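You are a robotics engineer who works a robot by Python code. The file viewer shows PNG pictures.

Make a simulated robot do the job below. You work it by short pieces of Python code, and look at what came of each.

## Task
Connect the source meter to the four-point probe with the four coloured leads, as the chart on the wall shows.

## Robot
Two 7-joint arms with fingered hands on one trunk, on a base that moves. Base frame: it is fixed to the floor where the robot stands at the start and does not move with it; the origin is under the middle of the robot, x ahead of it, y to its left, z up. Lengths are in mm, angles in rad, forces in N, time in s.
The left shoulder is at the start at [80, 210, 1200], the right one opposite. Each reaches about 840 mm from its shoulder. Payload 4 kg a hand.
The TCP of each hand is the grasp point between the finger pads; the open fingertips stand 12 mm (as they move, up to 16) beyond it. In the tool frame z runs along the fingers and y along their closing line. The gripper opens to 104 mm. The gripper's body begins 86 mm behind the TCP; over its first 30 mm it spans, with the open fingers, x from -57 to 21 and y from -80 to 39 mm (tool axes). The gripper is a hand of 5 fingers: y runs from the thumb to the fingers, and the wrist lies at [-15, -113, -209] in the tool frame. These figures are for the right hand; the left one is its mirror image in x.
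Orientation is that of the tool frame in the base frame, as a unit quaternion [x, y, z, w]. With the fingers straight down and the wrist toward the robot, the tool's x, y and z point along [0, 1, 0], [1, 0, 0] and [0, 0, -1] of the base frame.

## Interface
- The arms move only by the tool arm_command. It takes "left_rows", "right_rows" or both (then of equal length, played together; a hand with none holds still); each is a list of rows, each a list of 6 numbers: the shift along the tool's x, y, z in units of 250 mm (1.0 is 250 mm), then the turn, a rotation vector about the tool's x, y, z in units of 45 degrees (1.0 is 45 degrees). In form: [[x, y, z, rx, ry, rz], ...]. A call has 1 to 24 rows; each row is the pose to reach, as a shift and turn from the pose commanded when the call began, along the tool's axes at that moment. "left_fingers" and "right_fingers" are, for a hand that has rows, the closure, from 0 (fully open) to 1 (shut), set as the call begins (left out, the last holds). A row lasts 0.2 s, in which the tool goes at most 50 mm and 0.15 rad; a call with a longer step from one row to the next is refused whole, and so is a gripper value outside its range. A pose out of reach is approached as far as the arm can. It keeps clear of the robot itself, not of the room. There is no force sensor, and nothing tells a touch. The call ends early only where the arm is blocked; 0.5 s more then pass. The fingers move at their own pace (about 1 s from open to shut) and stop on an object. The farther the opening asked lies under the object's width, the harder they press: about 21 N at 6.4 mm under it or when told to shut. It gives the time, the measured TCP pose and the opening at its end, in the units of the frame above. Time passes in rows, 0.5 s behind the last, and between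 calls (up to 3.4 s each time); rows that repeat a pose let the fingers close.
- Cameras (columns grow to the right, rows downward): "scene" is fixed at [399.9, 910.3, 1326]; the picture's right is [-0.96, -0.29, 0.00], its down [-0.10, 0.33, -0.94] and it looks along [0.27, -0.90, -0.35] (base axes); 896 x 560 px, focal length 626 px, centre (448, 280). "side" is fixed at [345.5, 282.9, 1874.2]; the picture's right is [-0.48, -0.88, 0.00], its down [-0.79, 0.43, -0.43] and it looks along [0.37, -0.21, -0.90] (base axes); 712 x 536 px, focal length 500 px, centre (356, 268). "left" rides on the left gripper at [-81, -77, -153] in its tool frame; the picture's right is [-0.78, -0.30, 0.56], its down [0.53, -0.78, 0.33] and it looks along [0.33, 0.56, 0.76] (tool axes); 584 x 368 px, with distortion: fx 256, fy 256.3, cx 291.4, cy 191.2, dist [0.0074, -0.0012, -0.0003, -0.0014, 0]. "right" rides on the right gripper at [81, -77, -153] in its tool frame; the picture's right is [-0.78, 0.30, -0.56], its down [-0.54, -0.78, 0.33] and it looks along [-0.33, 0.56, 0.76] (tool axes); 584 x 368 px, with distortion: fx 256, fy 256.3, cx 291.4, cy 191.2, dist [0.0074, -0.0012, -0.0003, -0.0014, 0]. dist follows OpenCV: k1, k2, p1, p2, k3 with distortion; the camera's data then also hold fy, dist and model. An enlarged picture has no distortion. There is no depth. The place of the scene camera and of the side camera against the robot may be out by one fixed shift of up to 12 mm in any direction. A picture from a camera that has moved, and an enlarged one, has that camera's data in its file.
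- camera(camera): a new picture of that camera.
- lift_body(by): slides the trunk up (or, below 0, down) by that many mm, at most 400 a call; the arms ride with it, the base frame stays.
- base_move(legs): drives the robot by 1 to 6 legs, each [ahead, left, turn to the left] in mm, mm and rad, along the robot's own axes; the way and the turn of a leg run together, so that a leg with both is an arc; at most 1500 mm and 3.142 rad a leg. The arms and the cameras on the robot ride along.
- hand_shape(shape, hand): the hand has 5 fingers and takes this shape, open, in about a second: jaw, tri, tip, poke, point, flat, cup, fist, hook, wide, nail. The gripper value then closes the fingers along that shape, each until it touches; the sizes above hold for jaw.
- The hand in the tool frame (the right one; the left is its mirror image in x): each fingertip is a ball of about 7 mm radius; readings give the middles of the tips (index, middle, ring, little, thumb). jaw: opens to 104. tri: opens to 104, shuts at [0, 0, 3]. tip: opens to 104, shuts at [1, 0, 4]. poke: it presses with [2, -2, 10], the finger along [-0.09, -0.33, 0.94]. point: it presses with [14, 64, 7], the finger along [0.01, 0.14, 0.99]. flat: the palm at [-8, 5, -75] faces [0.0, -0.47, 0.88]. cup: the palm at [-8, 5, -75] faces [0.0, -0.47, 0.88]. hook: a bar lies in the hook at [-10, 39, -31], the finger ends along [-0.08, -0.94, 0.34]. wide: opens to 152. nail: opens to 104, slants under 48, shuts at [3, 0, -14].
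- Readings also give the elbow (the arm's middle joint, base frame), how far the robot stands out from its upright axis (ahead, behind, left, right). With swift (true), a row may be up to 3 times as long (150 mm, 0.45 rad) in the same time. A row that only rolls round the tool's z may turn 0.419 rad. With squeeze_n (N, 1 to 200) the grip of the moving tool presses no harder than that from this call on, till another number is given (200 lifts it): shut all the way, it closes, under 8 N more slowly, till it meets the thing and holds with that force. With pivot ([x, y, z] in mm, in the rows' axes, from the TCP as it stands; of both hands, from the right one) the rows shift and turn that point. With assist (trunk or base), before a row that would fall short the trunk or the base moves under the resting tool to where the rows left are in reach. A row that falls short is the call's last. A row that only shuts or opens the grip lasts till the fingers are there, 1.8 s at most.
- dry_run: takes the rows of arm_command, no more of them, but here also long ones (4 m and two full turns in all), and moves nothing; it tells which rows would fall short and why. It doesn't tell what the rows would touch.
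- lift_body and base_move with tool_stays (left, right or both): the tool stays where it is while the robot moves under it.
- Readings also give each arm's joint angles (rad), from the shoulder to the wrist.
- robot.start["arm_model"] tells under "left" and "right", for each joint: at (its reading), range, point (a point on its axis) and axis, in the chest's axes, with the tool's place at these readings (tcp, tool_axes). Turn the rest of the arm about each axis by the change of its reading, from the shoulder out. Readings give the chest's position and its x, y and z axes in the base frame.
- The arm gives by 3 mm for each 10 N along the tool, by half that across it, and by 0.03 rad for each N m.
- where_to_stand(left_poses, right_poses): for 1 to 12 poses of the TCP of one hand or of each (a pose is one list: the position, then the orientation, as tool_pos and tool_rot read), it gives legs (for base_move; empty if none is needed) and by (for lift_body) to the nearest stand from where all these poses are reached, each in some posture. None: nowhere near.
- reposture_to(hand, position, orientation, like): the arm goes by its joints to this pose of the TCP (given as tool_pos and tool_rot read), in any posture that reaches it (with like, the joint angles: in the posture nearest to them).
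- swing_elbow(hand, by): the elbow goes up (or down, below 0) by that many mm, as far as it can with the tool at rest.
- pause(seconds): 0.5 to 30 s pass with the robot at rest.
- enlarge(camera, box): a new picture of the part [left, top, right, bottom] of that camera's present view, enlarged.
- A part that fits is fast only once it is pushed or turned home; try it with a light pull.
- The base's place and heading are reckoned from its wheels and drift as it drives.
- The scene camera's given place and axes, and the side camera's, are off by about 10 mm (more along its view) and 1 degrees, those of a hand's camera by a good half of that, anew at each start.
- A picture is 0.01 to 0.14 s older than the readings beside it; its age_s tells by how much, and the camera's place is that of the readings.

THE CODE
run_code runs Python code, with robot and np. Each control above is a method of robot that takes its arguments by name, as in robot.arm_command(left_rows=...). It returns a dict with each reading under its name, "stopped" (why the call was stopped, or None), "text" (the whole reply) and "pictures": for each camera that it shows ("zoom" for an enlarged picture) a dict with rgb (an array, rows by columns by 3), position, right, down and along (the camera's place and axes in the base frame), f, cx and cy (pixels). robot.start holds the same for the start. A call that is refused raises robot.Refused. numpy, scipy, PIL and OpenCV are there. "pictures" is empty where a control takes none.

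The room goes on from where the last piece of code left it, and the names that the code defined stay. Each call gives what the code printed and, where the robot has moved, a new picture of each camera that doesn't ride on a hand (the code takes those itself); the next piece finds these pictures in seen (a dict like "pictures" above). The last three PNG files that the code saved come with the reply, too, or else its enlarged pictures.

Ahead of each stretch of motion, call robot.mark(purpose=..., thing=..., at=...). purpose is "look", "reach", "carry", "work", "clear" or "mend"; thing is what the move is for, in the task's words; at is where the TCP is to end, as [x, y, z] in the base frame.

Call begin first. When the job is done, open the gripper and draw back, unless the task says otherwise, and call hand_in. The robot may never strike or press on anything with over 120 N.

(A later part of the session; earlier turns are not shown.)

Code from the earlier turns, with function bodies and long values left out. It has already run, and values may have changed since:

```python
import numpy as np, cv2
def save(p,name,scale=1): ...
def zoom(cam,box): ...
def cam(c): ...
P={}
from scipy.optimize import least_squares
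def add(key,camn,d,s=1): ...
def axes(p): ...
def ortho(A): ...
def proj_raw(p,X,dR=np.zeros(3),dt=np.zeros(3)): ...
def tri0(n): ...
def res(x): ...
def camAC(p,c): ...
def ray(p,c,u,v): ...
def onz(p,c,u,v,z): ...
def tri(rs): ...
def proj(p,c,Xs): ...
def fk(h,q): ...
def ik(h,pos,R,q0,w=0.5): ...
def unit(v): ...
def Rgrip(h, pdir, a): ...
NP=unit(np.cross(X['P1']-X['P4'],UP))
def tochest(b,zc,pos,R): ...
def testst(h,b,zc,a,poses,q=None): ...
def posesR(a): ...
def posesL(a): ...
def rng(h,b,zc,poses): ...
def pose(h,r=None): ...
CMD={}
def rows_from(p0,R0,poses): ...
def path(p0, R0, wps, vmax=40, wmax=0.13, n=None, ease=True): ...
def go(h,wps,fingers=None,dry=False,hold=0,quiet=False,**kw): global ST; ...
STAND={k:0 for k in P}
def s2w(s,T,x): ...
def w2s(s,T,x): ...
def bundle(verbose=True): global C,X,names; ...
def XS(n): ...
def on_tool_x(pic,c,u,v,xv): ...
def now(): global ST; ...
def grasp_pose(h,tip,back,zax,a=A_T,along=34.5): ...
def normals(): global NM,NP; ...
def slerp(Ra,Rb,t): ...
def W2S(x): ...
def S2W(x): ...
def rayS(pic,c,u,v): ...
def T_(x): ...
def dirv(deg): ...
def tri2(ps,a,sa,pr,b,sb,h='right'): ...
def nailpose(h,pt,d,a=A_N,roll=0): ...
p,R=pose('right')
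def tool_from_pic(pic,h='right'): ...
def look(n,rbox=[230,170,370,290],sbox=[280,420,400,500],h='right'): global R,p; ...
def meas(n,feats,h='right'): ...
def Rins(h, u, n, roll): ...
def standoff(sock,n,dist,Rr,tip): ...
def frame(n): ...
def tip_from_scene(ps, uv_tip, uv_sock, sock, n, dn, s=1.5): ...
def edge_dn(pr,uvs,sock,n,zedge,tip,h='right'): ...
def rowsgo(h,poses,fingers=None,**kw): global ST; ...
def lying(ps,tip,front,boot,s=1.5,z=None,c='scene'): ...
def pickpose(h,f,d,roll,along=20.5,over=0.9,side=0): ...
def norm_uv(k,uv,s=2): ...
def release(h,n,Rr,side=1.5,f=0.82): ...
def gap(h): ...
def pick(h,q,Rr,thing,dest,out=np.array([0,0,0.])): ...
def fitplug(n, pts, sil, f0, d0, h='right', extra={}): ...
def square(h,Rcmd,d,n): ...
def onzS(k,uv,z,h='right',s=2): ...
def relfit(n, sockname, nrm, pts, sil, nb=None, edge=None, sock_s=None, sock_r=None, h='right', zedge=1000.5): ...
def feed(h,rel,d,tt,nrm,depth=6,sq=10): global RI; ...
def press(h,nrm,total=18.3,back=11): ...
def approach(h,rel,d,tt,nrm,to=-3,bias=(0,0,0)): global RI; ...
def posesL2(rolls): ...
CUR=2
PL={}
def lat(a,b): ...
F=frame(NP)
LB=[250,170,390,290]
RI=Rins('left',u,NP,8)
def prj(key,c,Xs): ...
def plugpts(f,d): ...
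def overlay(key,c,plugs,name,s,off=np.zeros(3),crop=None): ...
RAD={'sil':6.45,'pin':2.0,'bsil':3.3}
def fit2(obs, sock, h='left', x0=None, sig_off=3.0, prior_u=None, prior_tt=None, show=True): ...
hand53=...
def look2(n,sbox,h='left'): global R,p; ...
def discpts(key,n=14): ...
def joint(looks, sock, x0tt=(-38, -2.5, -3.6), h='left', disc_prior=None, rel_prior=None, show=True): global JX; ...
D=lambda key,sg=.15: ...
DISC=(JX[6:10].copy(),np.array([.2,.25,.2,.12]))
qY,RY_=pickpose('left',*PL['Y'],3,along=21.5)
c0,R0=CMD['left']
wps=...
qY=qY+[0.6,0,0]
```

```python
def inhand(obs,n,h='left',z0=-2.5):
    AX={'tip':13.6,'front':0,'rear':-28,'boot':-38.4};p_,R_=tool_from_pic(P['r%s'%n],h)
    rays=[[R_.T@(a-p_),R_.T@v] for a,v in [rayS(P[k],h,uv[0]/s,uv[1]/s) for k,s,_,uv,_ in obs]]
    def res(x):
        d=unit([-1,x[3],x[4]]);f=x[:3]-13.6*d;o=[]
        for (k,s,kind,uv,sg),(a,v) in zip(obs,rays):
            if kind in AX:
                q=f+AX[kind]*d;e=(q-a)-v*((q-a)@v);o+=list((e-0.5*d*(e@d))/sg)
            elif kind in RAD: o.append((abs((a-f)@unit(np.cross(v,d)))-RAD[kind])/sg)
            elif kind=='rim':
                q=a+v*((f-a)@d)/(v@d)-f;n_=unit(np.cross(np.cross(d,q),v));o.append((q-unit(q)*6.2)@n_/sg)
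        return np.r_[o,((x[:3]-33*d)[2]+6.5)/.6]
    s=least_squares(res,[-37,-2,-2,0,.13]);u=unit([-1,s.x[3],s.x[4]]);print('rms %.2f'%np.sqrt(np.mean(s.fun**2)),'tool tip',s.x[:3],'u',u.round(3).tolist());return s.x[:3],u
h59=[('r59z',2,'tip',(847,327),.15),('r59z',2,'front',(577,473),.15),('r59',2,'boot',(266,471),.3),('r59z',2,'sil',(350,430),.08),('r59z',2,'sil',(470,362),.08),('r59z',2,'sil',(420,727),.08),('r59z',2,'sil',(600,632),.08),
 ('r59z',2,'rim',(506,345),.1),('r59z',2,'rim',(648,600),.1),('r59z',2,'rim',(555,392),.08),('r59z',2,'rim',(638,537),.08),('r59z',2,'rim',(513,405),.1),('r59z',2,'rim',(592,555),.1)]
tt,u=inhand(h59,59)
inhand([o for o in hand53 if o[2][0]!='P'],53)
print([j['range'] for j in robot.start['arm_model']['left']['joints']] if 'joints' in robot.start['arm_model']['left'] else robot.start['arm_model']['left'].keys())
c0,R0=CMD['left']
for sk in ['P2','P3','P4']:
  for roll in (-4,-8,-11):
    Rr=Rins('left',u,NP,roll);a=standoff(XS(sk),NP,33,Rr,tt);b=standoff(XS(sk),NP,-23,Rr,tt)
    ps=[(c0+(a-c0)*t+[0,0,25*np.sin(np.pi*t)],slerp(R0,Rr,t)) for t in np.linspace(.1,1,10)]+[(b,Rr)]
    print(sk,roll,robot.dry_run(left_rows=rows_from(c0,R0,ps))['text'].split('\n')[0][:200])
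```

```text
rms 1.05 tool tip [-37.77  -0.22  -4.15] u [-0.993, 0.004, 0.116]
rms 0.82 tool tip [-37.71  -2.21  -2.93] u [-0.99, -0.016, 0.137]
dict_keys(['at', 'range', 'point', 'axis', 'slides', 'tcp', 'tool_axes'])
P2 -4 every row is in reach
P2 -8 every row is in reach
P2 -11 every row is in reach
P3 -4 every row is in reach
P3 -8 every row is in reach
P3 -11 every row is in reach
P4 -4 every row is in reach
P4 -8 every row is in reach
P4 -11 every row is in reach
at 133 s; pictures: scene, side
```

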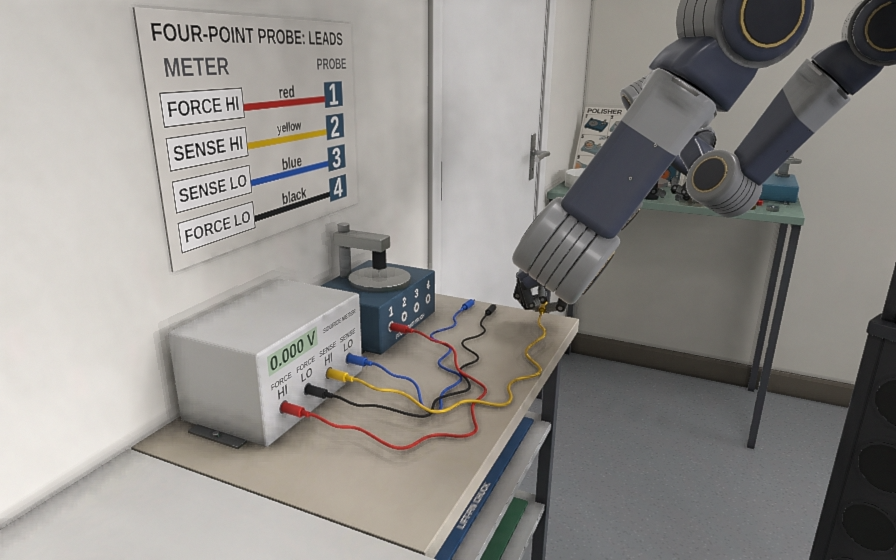

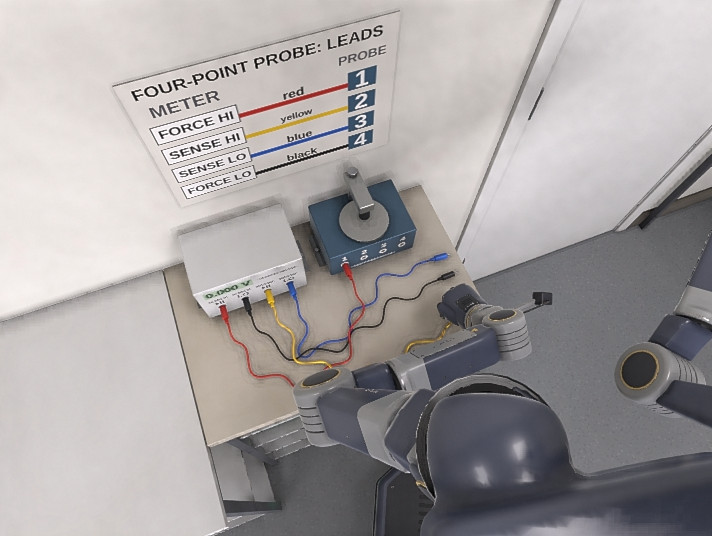

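```python
tt=tt+[-0.5,-0.8,0.6];u=unit(u+[0,-0.008,0.01])
RI=Rins('left',u,NP,-9);so=standoff(XS('P2'),NP,32,RI,tt)+[1.5,2.0,-0.5];print(so)
robot.mark(purpose='carry',thing='yellow lead, probe end',at=[float(x) for x in so])
c0,R0=CMD['left']
wps=[(np.array([552,-82,921.]),slerp(R0,RI,.16)),(np.array([605,-12,932.]),slerp(R0,RI,.58)),(so+[-20,-3,8],slerp(R0,RI,.93)),(so,RI)]
print(go('left',wps,dry=True,vmax=28))
go('left',wps,fingers=1.0,squeeze_n=10,vmax=28)
look2(60,[396,296,460,336])
```

```text
[680.42  36.73 908.15]
every row is in reach
left fingertips at the last pose, as now bent (base frame): [[681.0, 44.0, 923.0], [662.0, 27.0, 962.0], [644.0, 26.0, 967.0], [631.0, 27.0, 970.0], [677.0, 22.0, 921.0]]
rows 12 pos [679.1  37.2 908. ] err [-1.32  0.47 -0.15] rot err deg [ 0.09 -0.01 -0.05] open 6.5 tips [-3.8, 8.9, -14.1] [-2.4, -12.9, -14.7] q [0.476, 0.518, -0.983, 1.164, -0.218, -1.995, 2.346] elbow [457.7, 150.6, 1104.4] chest z 1369.2
tool [679.02  38.54 908.8 ] -cmd [-1.4   1.81  0.66] [ 0.21 -0.02  0.06] gap 21.8
at 136 s; pictures: scene, side, a.png, b.png, c.png
```

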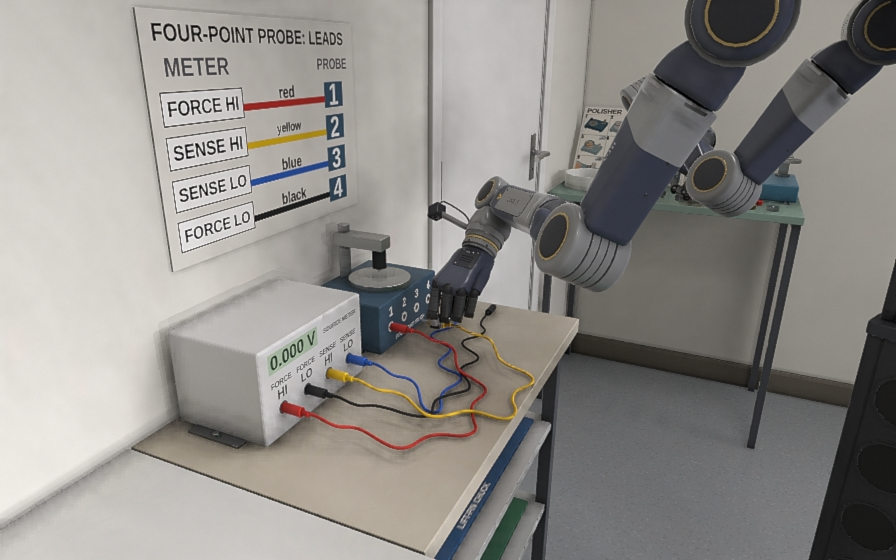

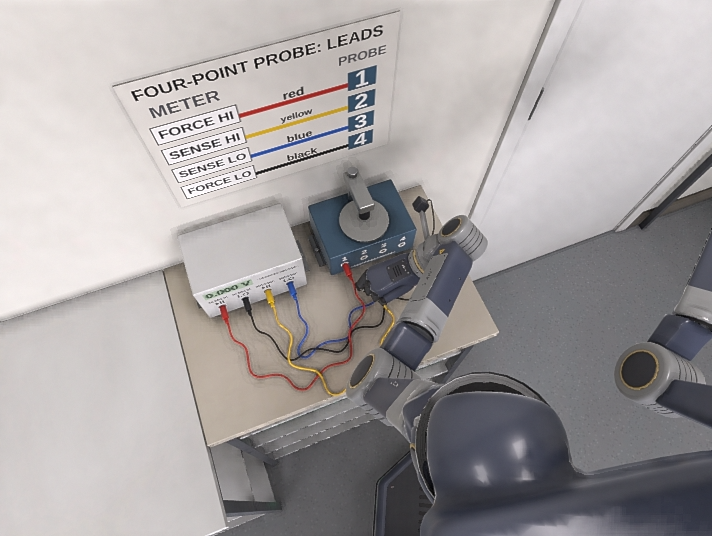

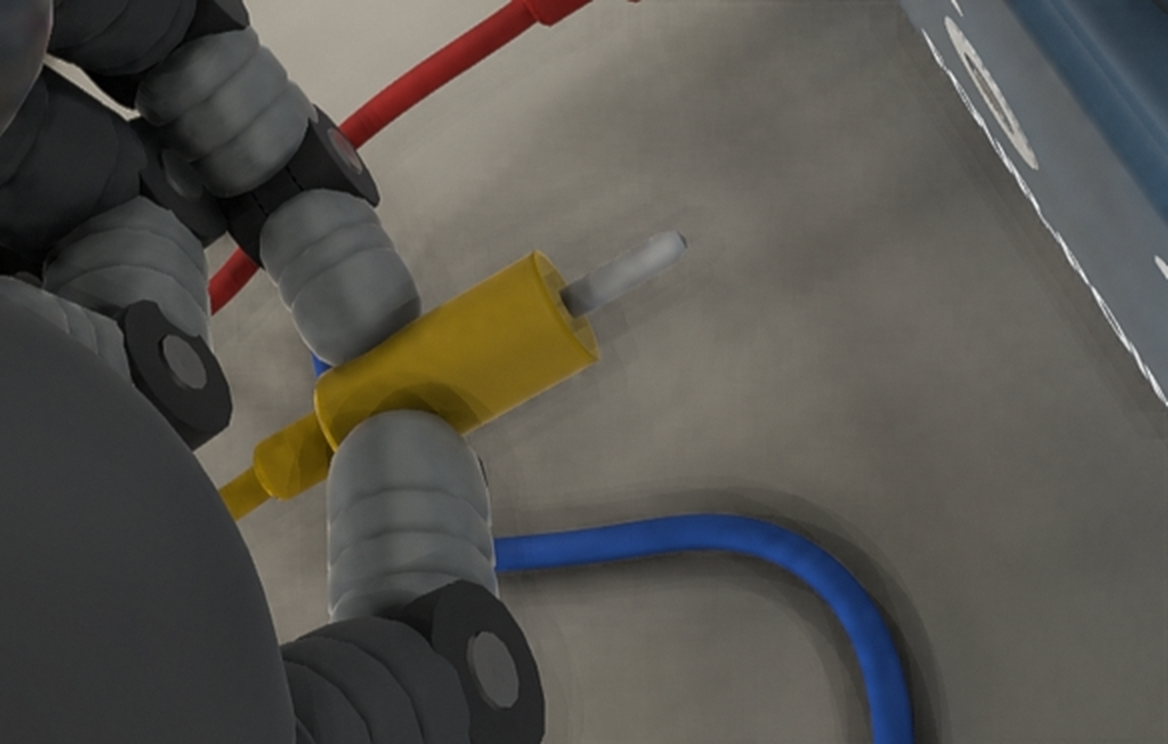

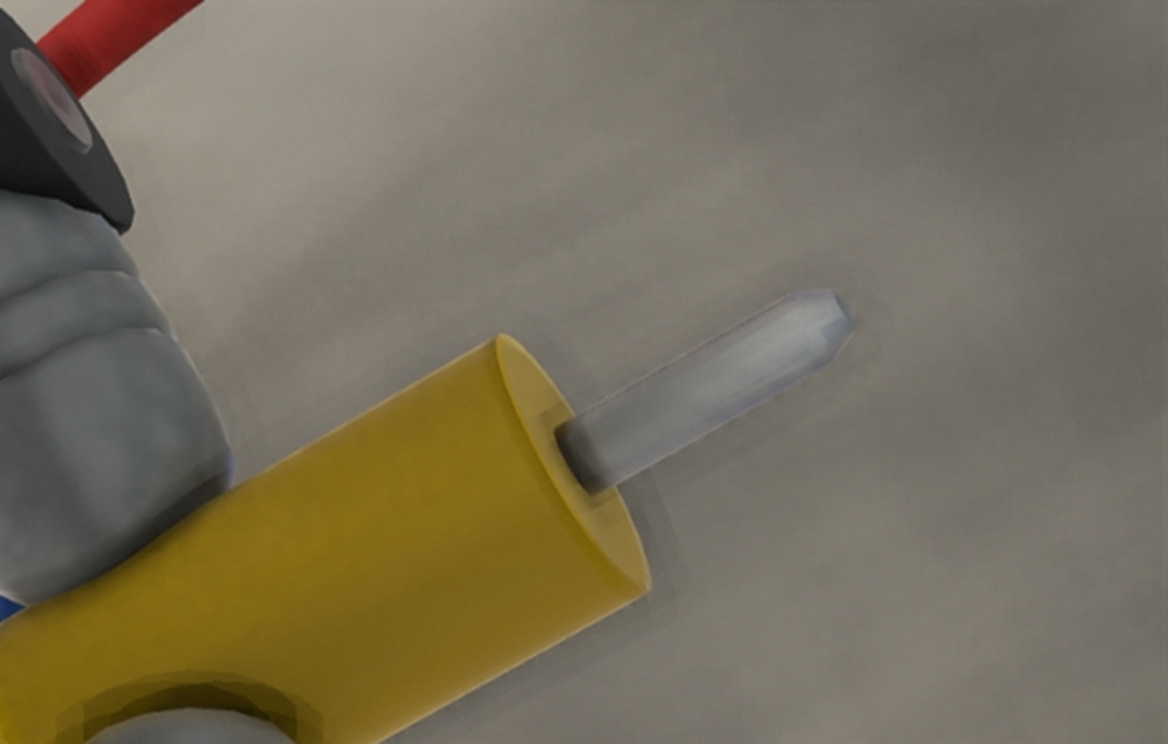

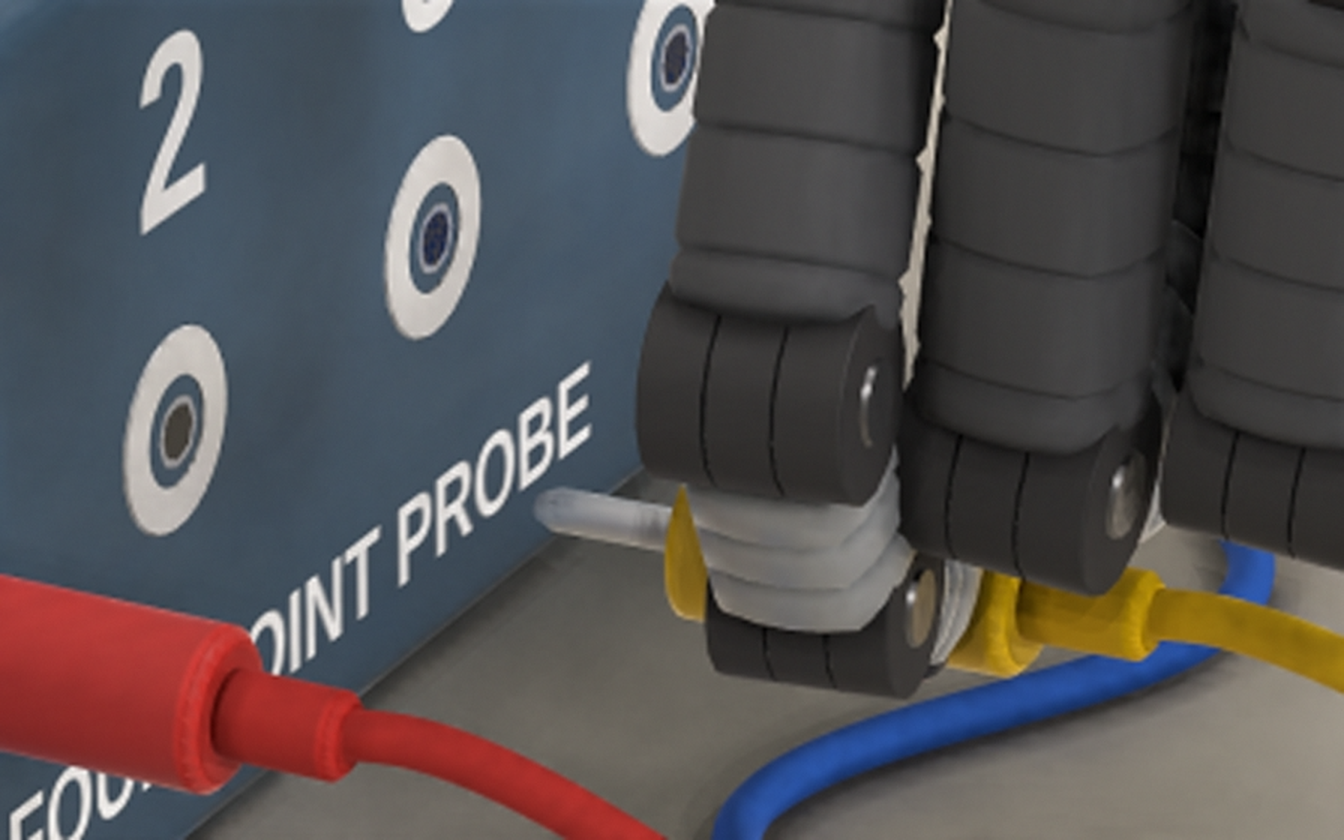

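```python
save(P['r60w'],'a.png',2)
P['r60f']=cam('left');STAND['r60f']=CUR;save(P['r60f'],'b.png',2)
```

```text
at 136 s; pictures: a.png, b.png
```

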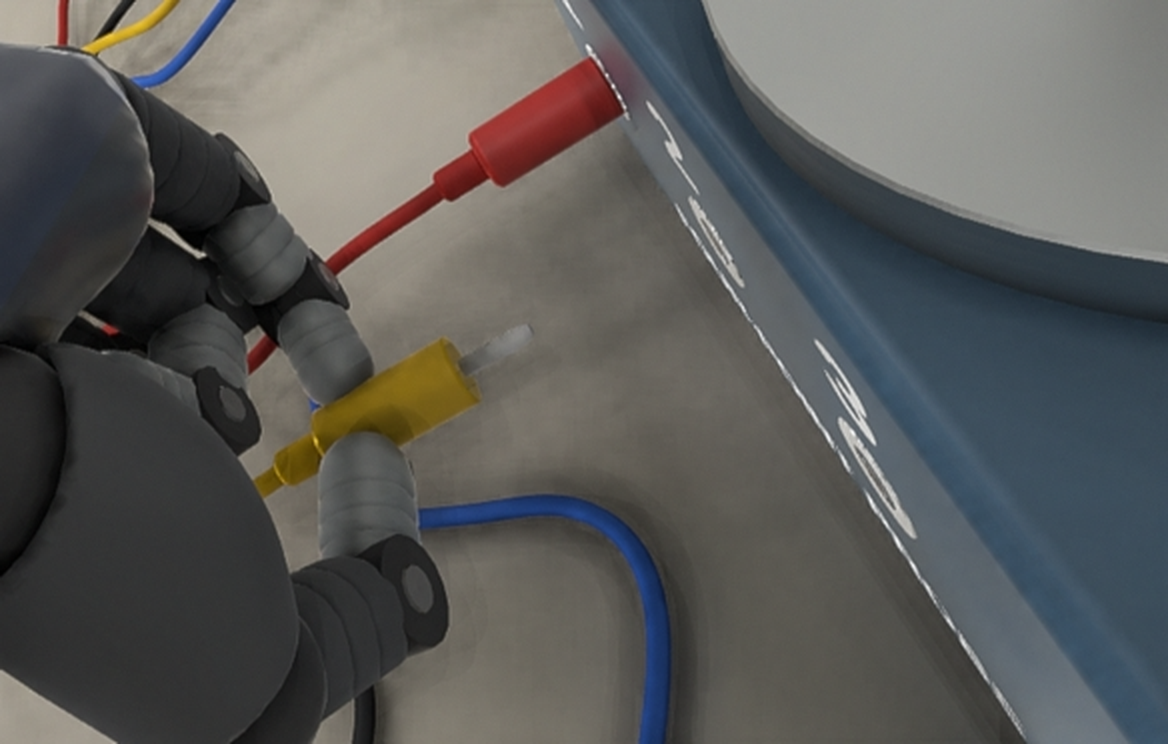

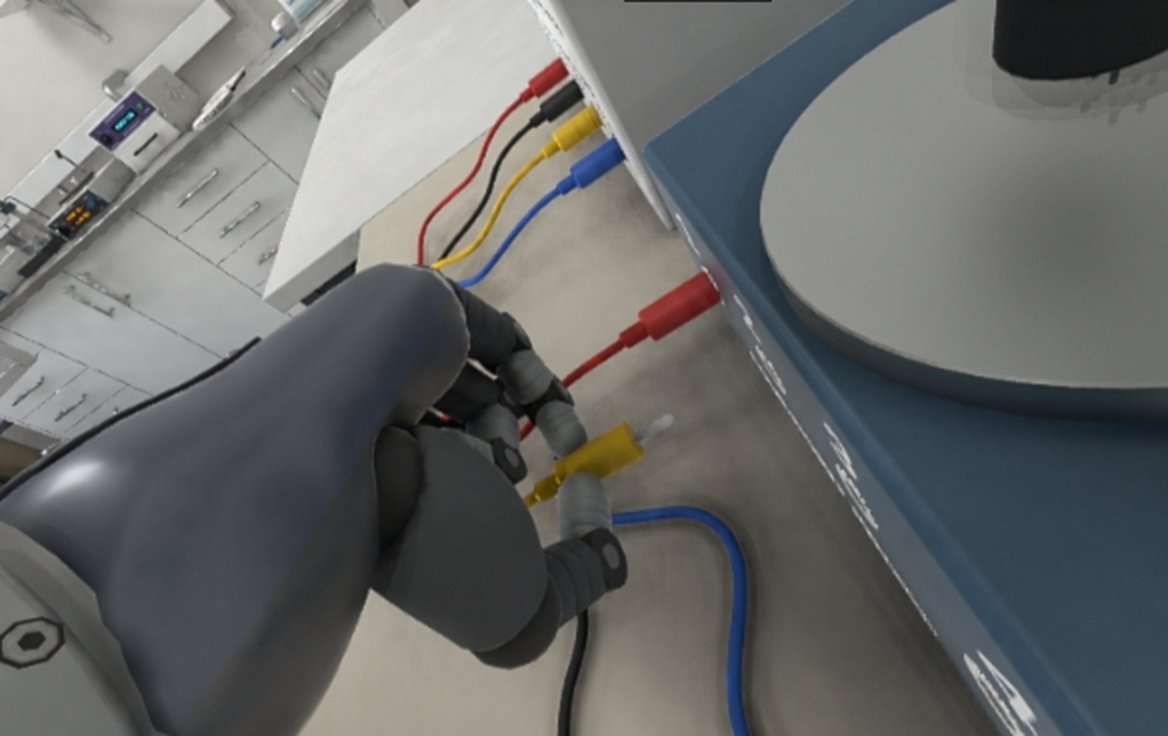

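```python
h60=[('r60z',2,'tip',(842,308),.15),('r60z',2,'front',(575,462),.15),('r60',2,'boot',(266,471),.3),('r60z',2,'sil',(350,422),.08),('r60z',2,'sil',(470,353),.08),('r60z',2,'sil',(420,718),.08),('r60z',2,'sil',(600,618),.08),
 ('r60z',2,'rim',(503,334),.1),('r60z',2,'rim',(648,587),.1),('r60z',2,'rim',(553,381),.1),('r60z',2,'rim',(637,525),.1),('r60z',2,'rim',(511,393),.1),('r60z',2,'rim',(590,543),.1)]
a60=[('r60',2,'P2',(991,93),.2),('r60w',2,'P3',(877,478),.3),('r60w',2,'N1',(530,95),.3),('r60w',2,'N1',(560,154),.3),('r60w',2,'P1-38',(441,188),.5)]+[('r60w',2,'disc',uv,.3) for uv in [(711,20),(737,70),(800,128),(900,185),(1000,223),(1130,256)]]
s60=[('s60',1.5,'P2',(178,430),.15),('s60',1.5,'P3',(435,237),.15),('s60',1.5,'tip',(536,507),.2),('s60',1.5,'boot',(1144,615),.3),('s60',1.5,'sil',(975,671),.2),('s60',1.5,'pin',(620,497),.15),('s60',1.5,'pin',(620,543),.15),('s60',1.5,'bsil',(1080,652),.3)]
rel,d,tt=joint({60:h60+a60+s60},'P2',x0tt=(-37.5,0,-3),disc_prior=DISC)
```

```text
60 tip (n,t,z), yaw,pitch [-32.9    1.95   0.59   1.33  -0.02] +- [0.19 0.19 0.15 0.33 0.25] cam off [-0.64 -3.21 -0.99] [ 0.12  0.16 -0.23]
rms 0.65 max 1.8 tool tip [-38.11   0.22  -4.58] u [-0.992, 0.023, 0.127] disc [58.33  0.17 54.18 51.93] +- [0.17 0.23 0.19 0.11]
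at 136 s; pictures: none, as the robot has not moved
```

```python
def axis_yz(o1,o2,n):
    A=[];b=[];tip=XS(n)+F.T@rel
    for (k,s,uv),off in ((o1,JX[16:19]),(o2,0)):
        a,v=rayS(P[k],'scene' if k[0]=='s' else 'left',uv[0]/s,uv[1]/s);a=F@(a+off-tip);v=F@v
        nn=unit(np.cross(v,F@R[:,0]));A.append(nn[1:]);b.append(nn@a-nn[0]*-35)
    return np.linalg.solve(A,b)
dip=axis_yz(('r60',2,(341,150)),('s60',1.5,(921,607)),'P2');pip=axis_yz(('r60w',2,(248,167)),('s60',1.5,(867,407)),'P2')
nb=np.array([44.,0]);e=unit(pip-dip);t=np.clip((nb-dip)@e,0,np.linalg.norm(pip-dip));clr=np.linalg.norm(nb-dip-t*e)-6.45-7;print(dip,pip,clr)
if clr>1.5:
    robot.mark(purpose='carry',thing='yellow lead, probe end',at=[float(x) for x in XS('P2')-41*NP])
    approach('left',rel,d,tt,NP,to=-3,bias=(0,0,.3))
    look2(61,[388,296,452,336])
    save(P['r61w'],'b.png',2)
```

```text
[23.72 10.74] [36.11 32.14] 9.484174443467143
rows 4 pos [707.5  33.5 908.5] err [-2.48  1.66  0.66] rot err deg [0.17 0.17 0.37] open 6.5 tips [-3.8, 8.9, -14.1] [-2.4, -12.9, -14.7] q [0.426, 0.597, -0.944, 1.049, -0.182, -1.936, 2.323] elbow [473.0, 142.9, 1115.6] chest z 1369.2
tool [708.16  32.44 908.79] -cmd [-1.82  0.59  0.95] [0.11 0.09 0.34] gap 21.8
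at 137 s; pictures: scene, side, a.png, c.png, b.png
```

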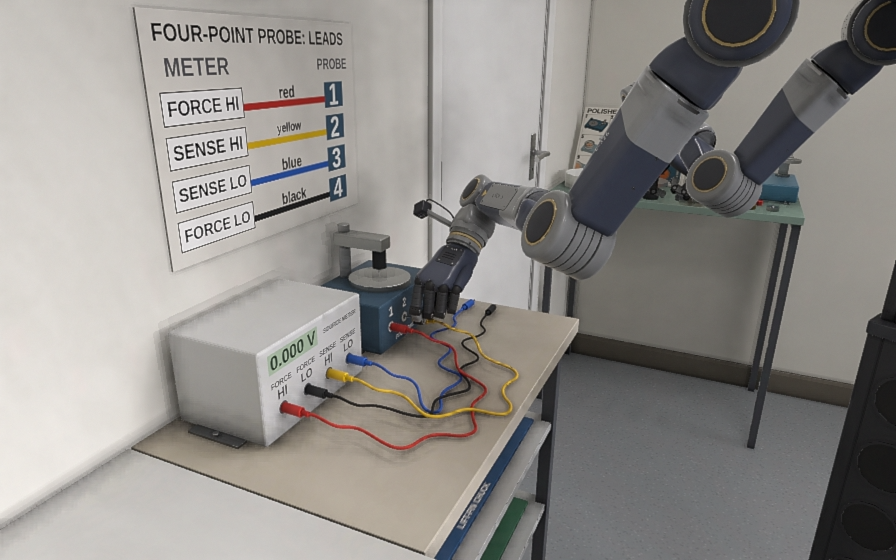

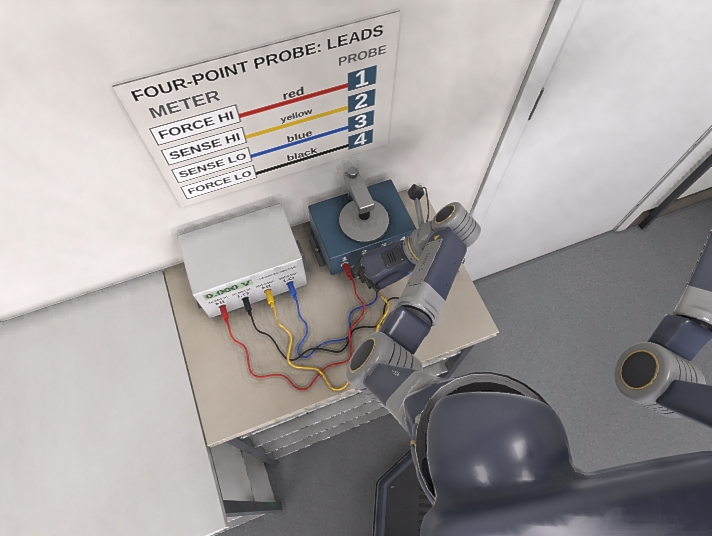

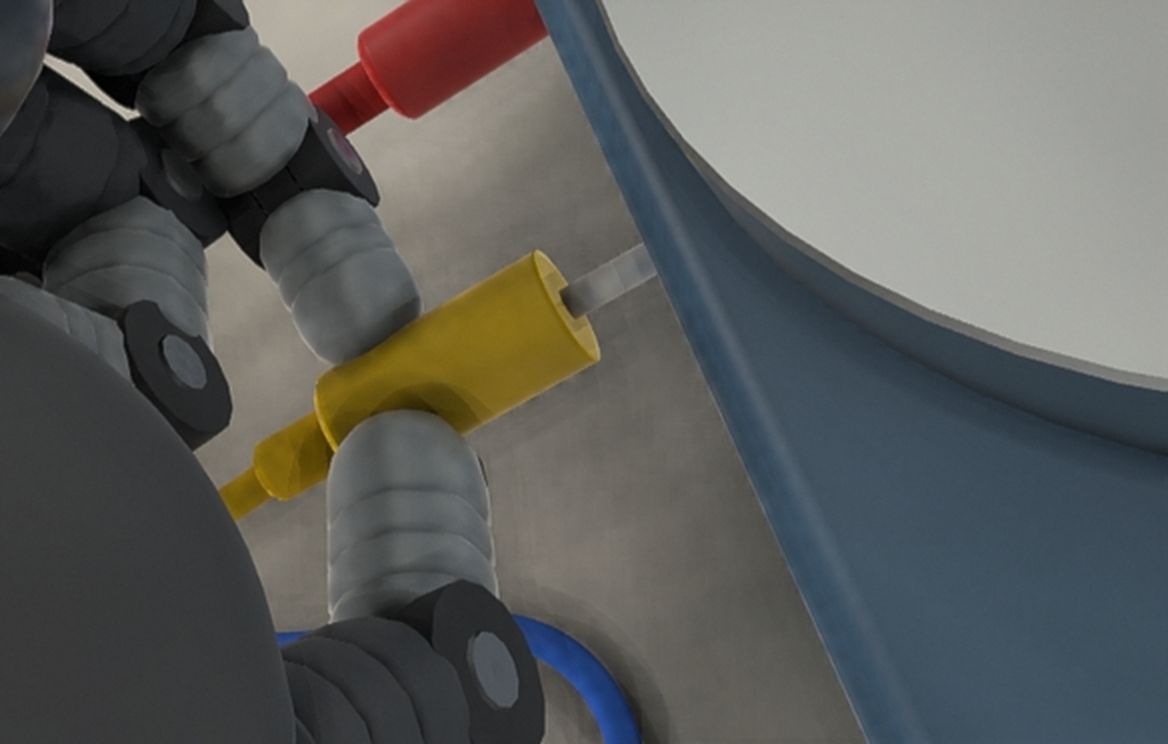

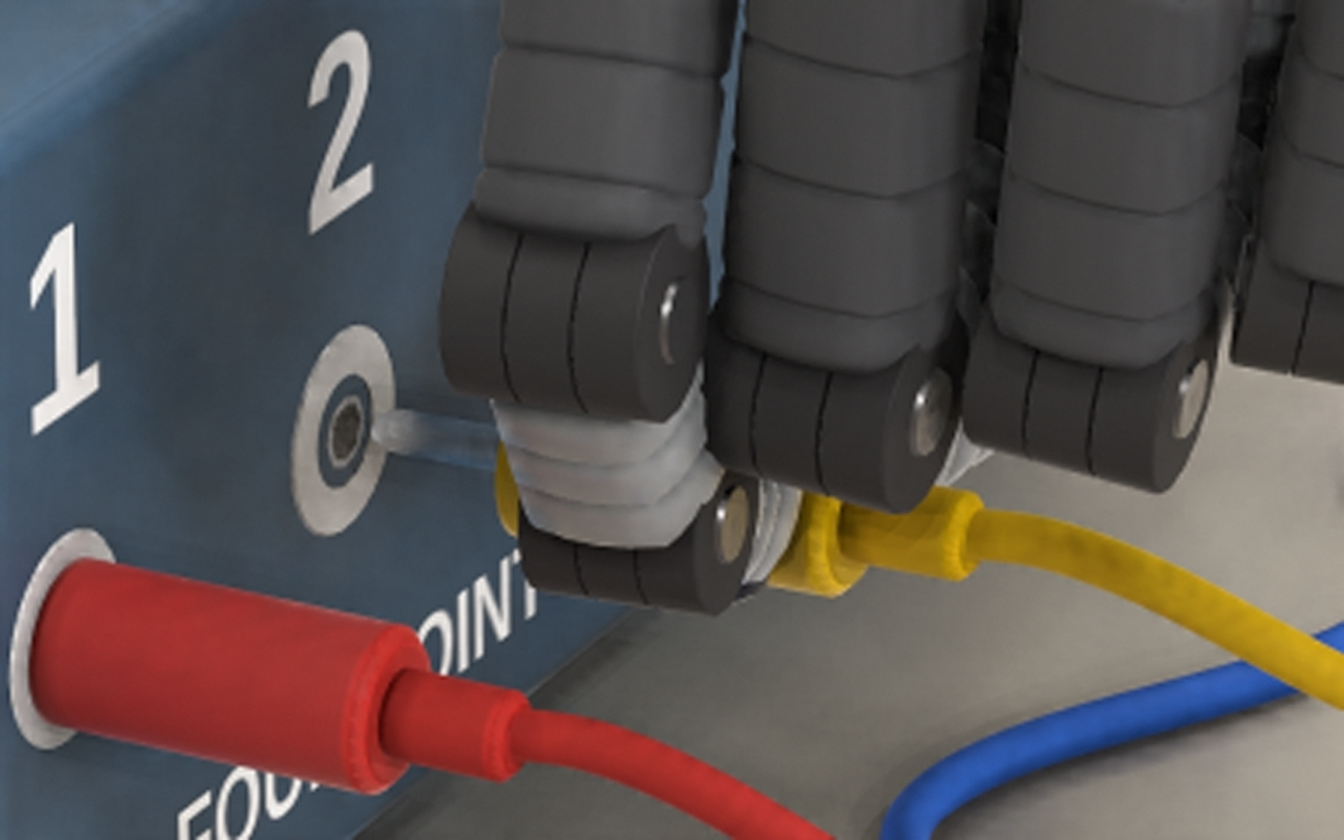

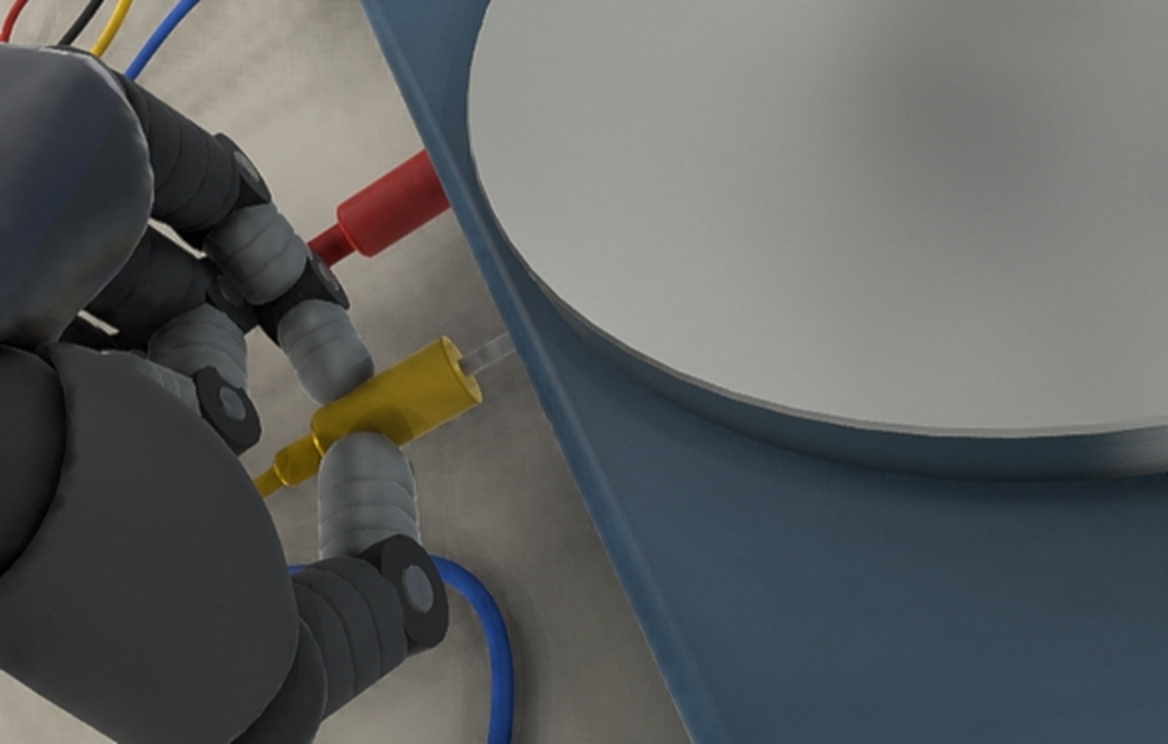

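```python
o61=[('s61',1.5,'P2',(346,430),.15),('s61',1.5,'tip',(372,427),.25),('s61',1.5,'boot',(966,535),.3),('s61',1.5,'sil',(800,591),.2),('s61',1.5,'bsil',(900,570),.3),
 ('r61',2,'N1',(385,17),.25),('r61',2,'N1',(480,79),.25),('r61w',2,'N1',(390,173),.3),('r61w',2,'N1',(410,233),.3)]+[('r61w',2,'disc',uv,.3) for uv in [(487,10),(469,110),(487,200),(540,280),(620,338),(740,393),(870,422),(1000,431),(1130,424)]]
rel,d,tt=joint({60:h60+a60+s60,61:o61},'P2',x0tt=(-37.5,0,-3),disc_prior=DISC)
if np.hypot(rel[1],rel[2])<1.5 and -5<rel[0]<-1:
    robot.mark(purpose='work',thing='yellow lead, probe end into socket 2',at=[float(x) for x in CMD['left'][0]+19*NP])
    feed('left',rel,d,tt,NP)
    look2(62,[388,296,452,336])
```

```text
60 tip (n,t,z), yaw,pitch [-32.86   1.97   0.57   1.4   -0.1 ] +- [0.18 0.17 0.13 0.3  0.22] cam off [-0.75 -3.2  -0.86] [ 0.1   0.09 -0.24]
61 tip (n,t,z), yaw,pitch [-2.77 -0.1   0.85  0.33 -0.15] +- [0.22 0.19 0.17 0.3  0.23] cam off [-0.35 -2.43 -0.59] [ 0.14  0.06 -0.26]
rms 0.61 max 1.9 tool tip [-38.08   0.27  -4.48] u [-0.991, 0.024, 0.13] disc [58.38  0.27 54.18 51.91] +- [0.17 0.22 0.19 0.11]
pos [714.9, 33.3, 906.1] err [-3.86  2.26 -0.8 ] open 6.0 tips [-3.8, 8.9, -14.1] [-2.4, -12.9, -14.7]
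tool [716.05  32.85 908.25] -cmd [-2.71  1.81  1.35] [0.26 0.38 0.32] gap 21.8
at 138 s; pictures: scene, side, a.png, b.png, c.png
```

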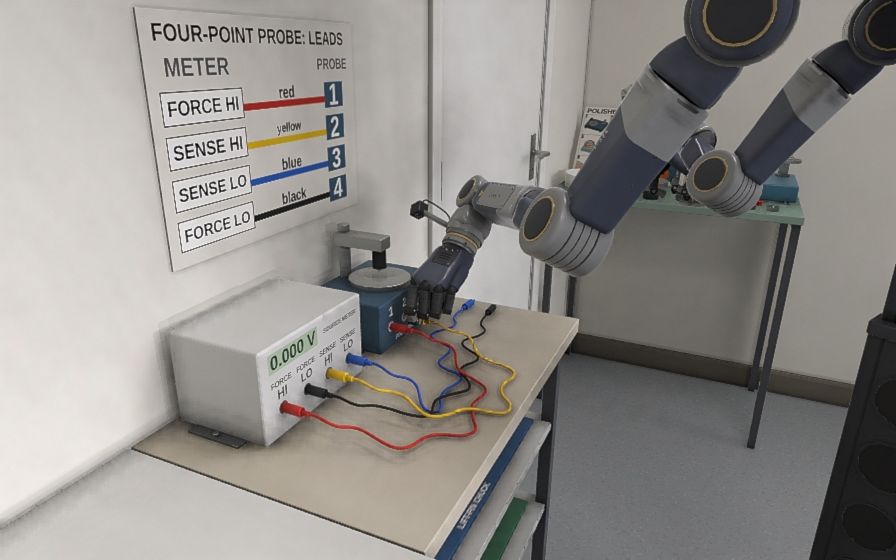

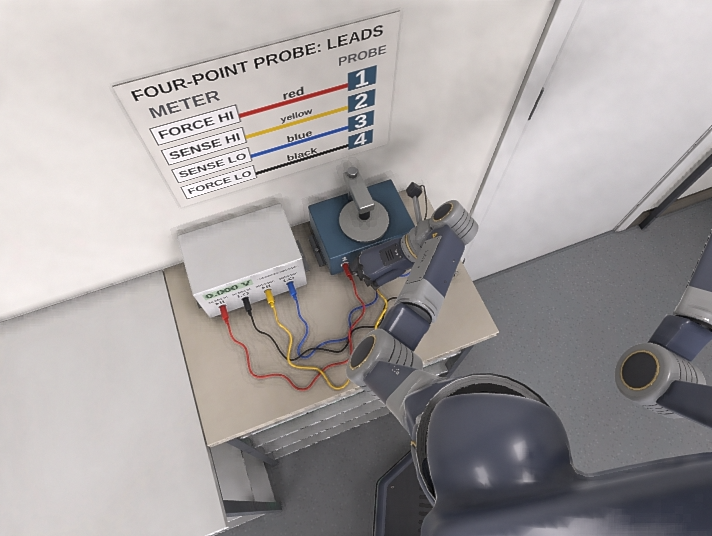

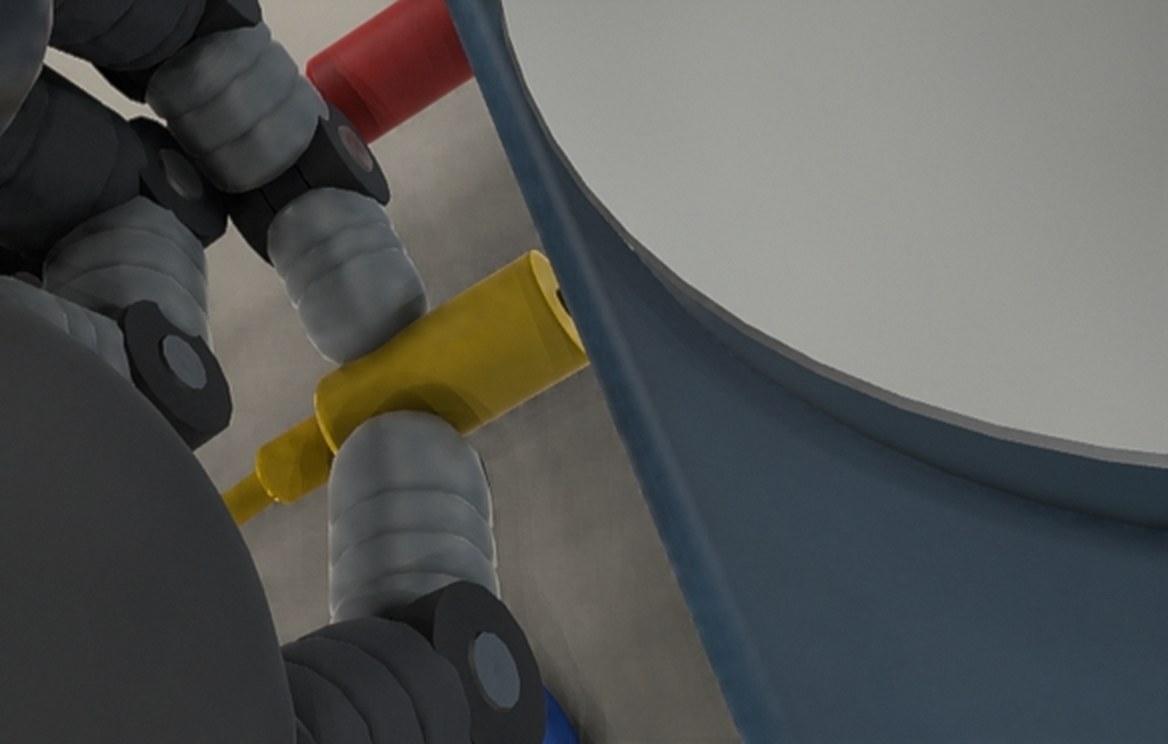

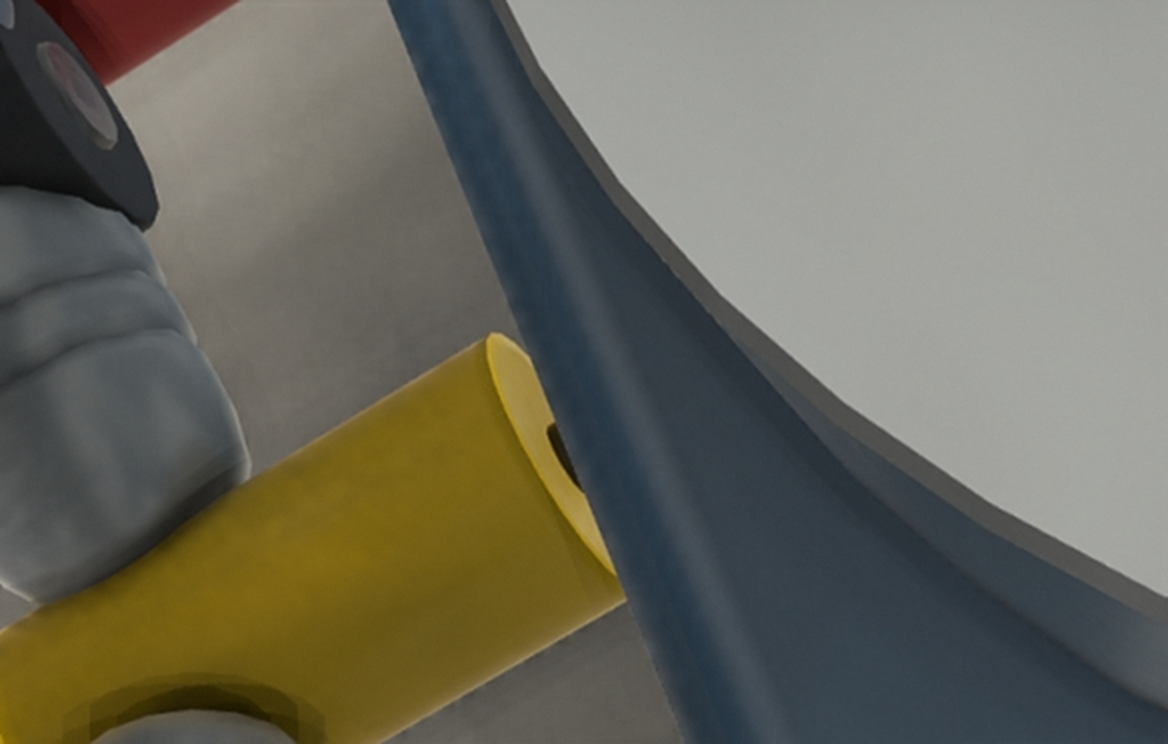

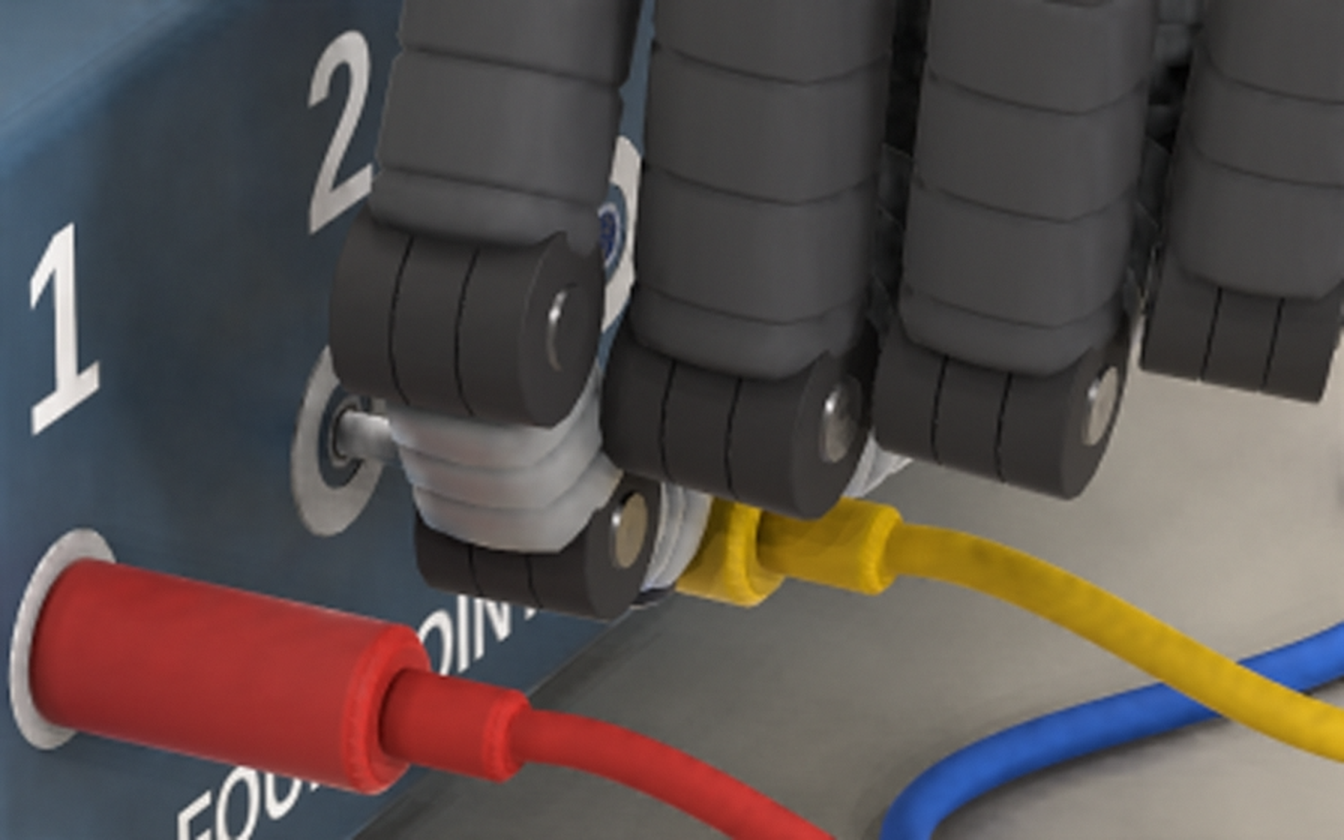

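```python
press('left',NP,total=18.0,back=10.8)
look2(63,[388,296,452,336])
print(prj('s63','scene',[XS('P2')-k*NP for k in (37.3,38.4,46.7)])*1.5,prj('s63','scene',[XS('P1')-k*NP for k in (37.3,38.4)])*1.5)
```

```text
pos [724.9, 30.3, 907.3] err [-1.    0.17  0.4 ] open 5.3 tips [-3.9, 8.6, -13.1] [-2.9, -12.6, -14.4]
tool [725.53  30.51 908.81] -cmd [-0.37  0.38  1.91] [ 0.04 -0.16 -0.08] gap 21.2
[[768.56 513.58]
 [781.24 516.08]
 [877.3  534.98]] [[504.7  727.09]
 [517.76 729.78]]
at 141 s; pictures: scene, side, a.png, b.png, c.png
```

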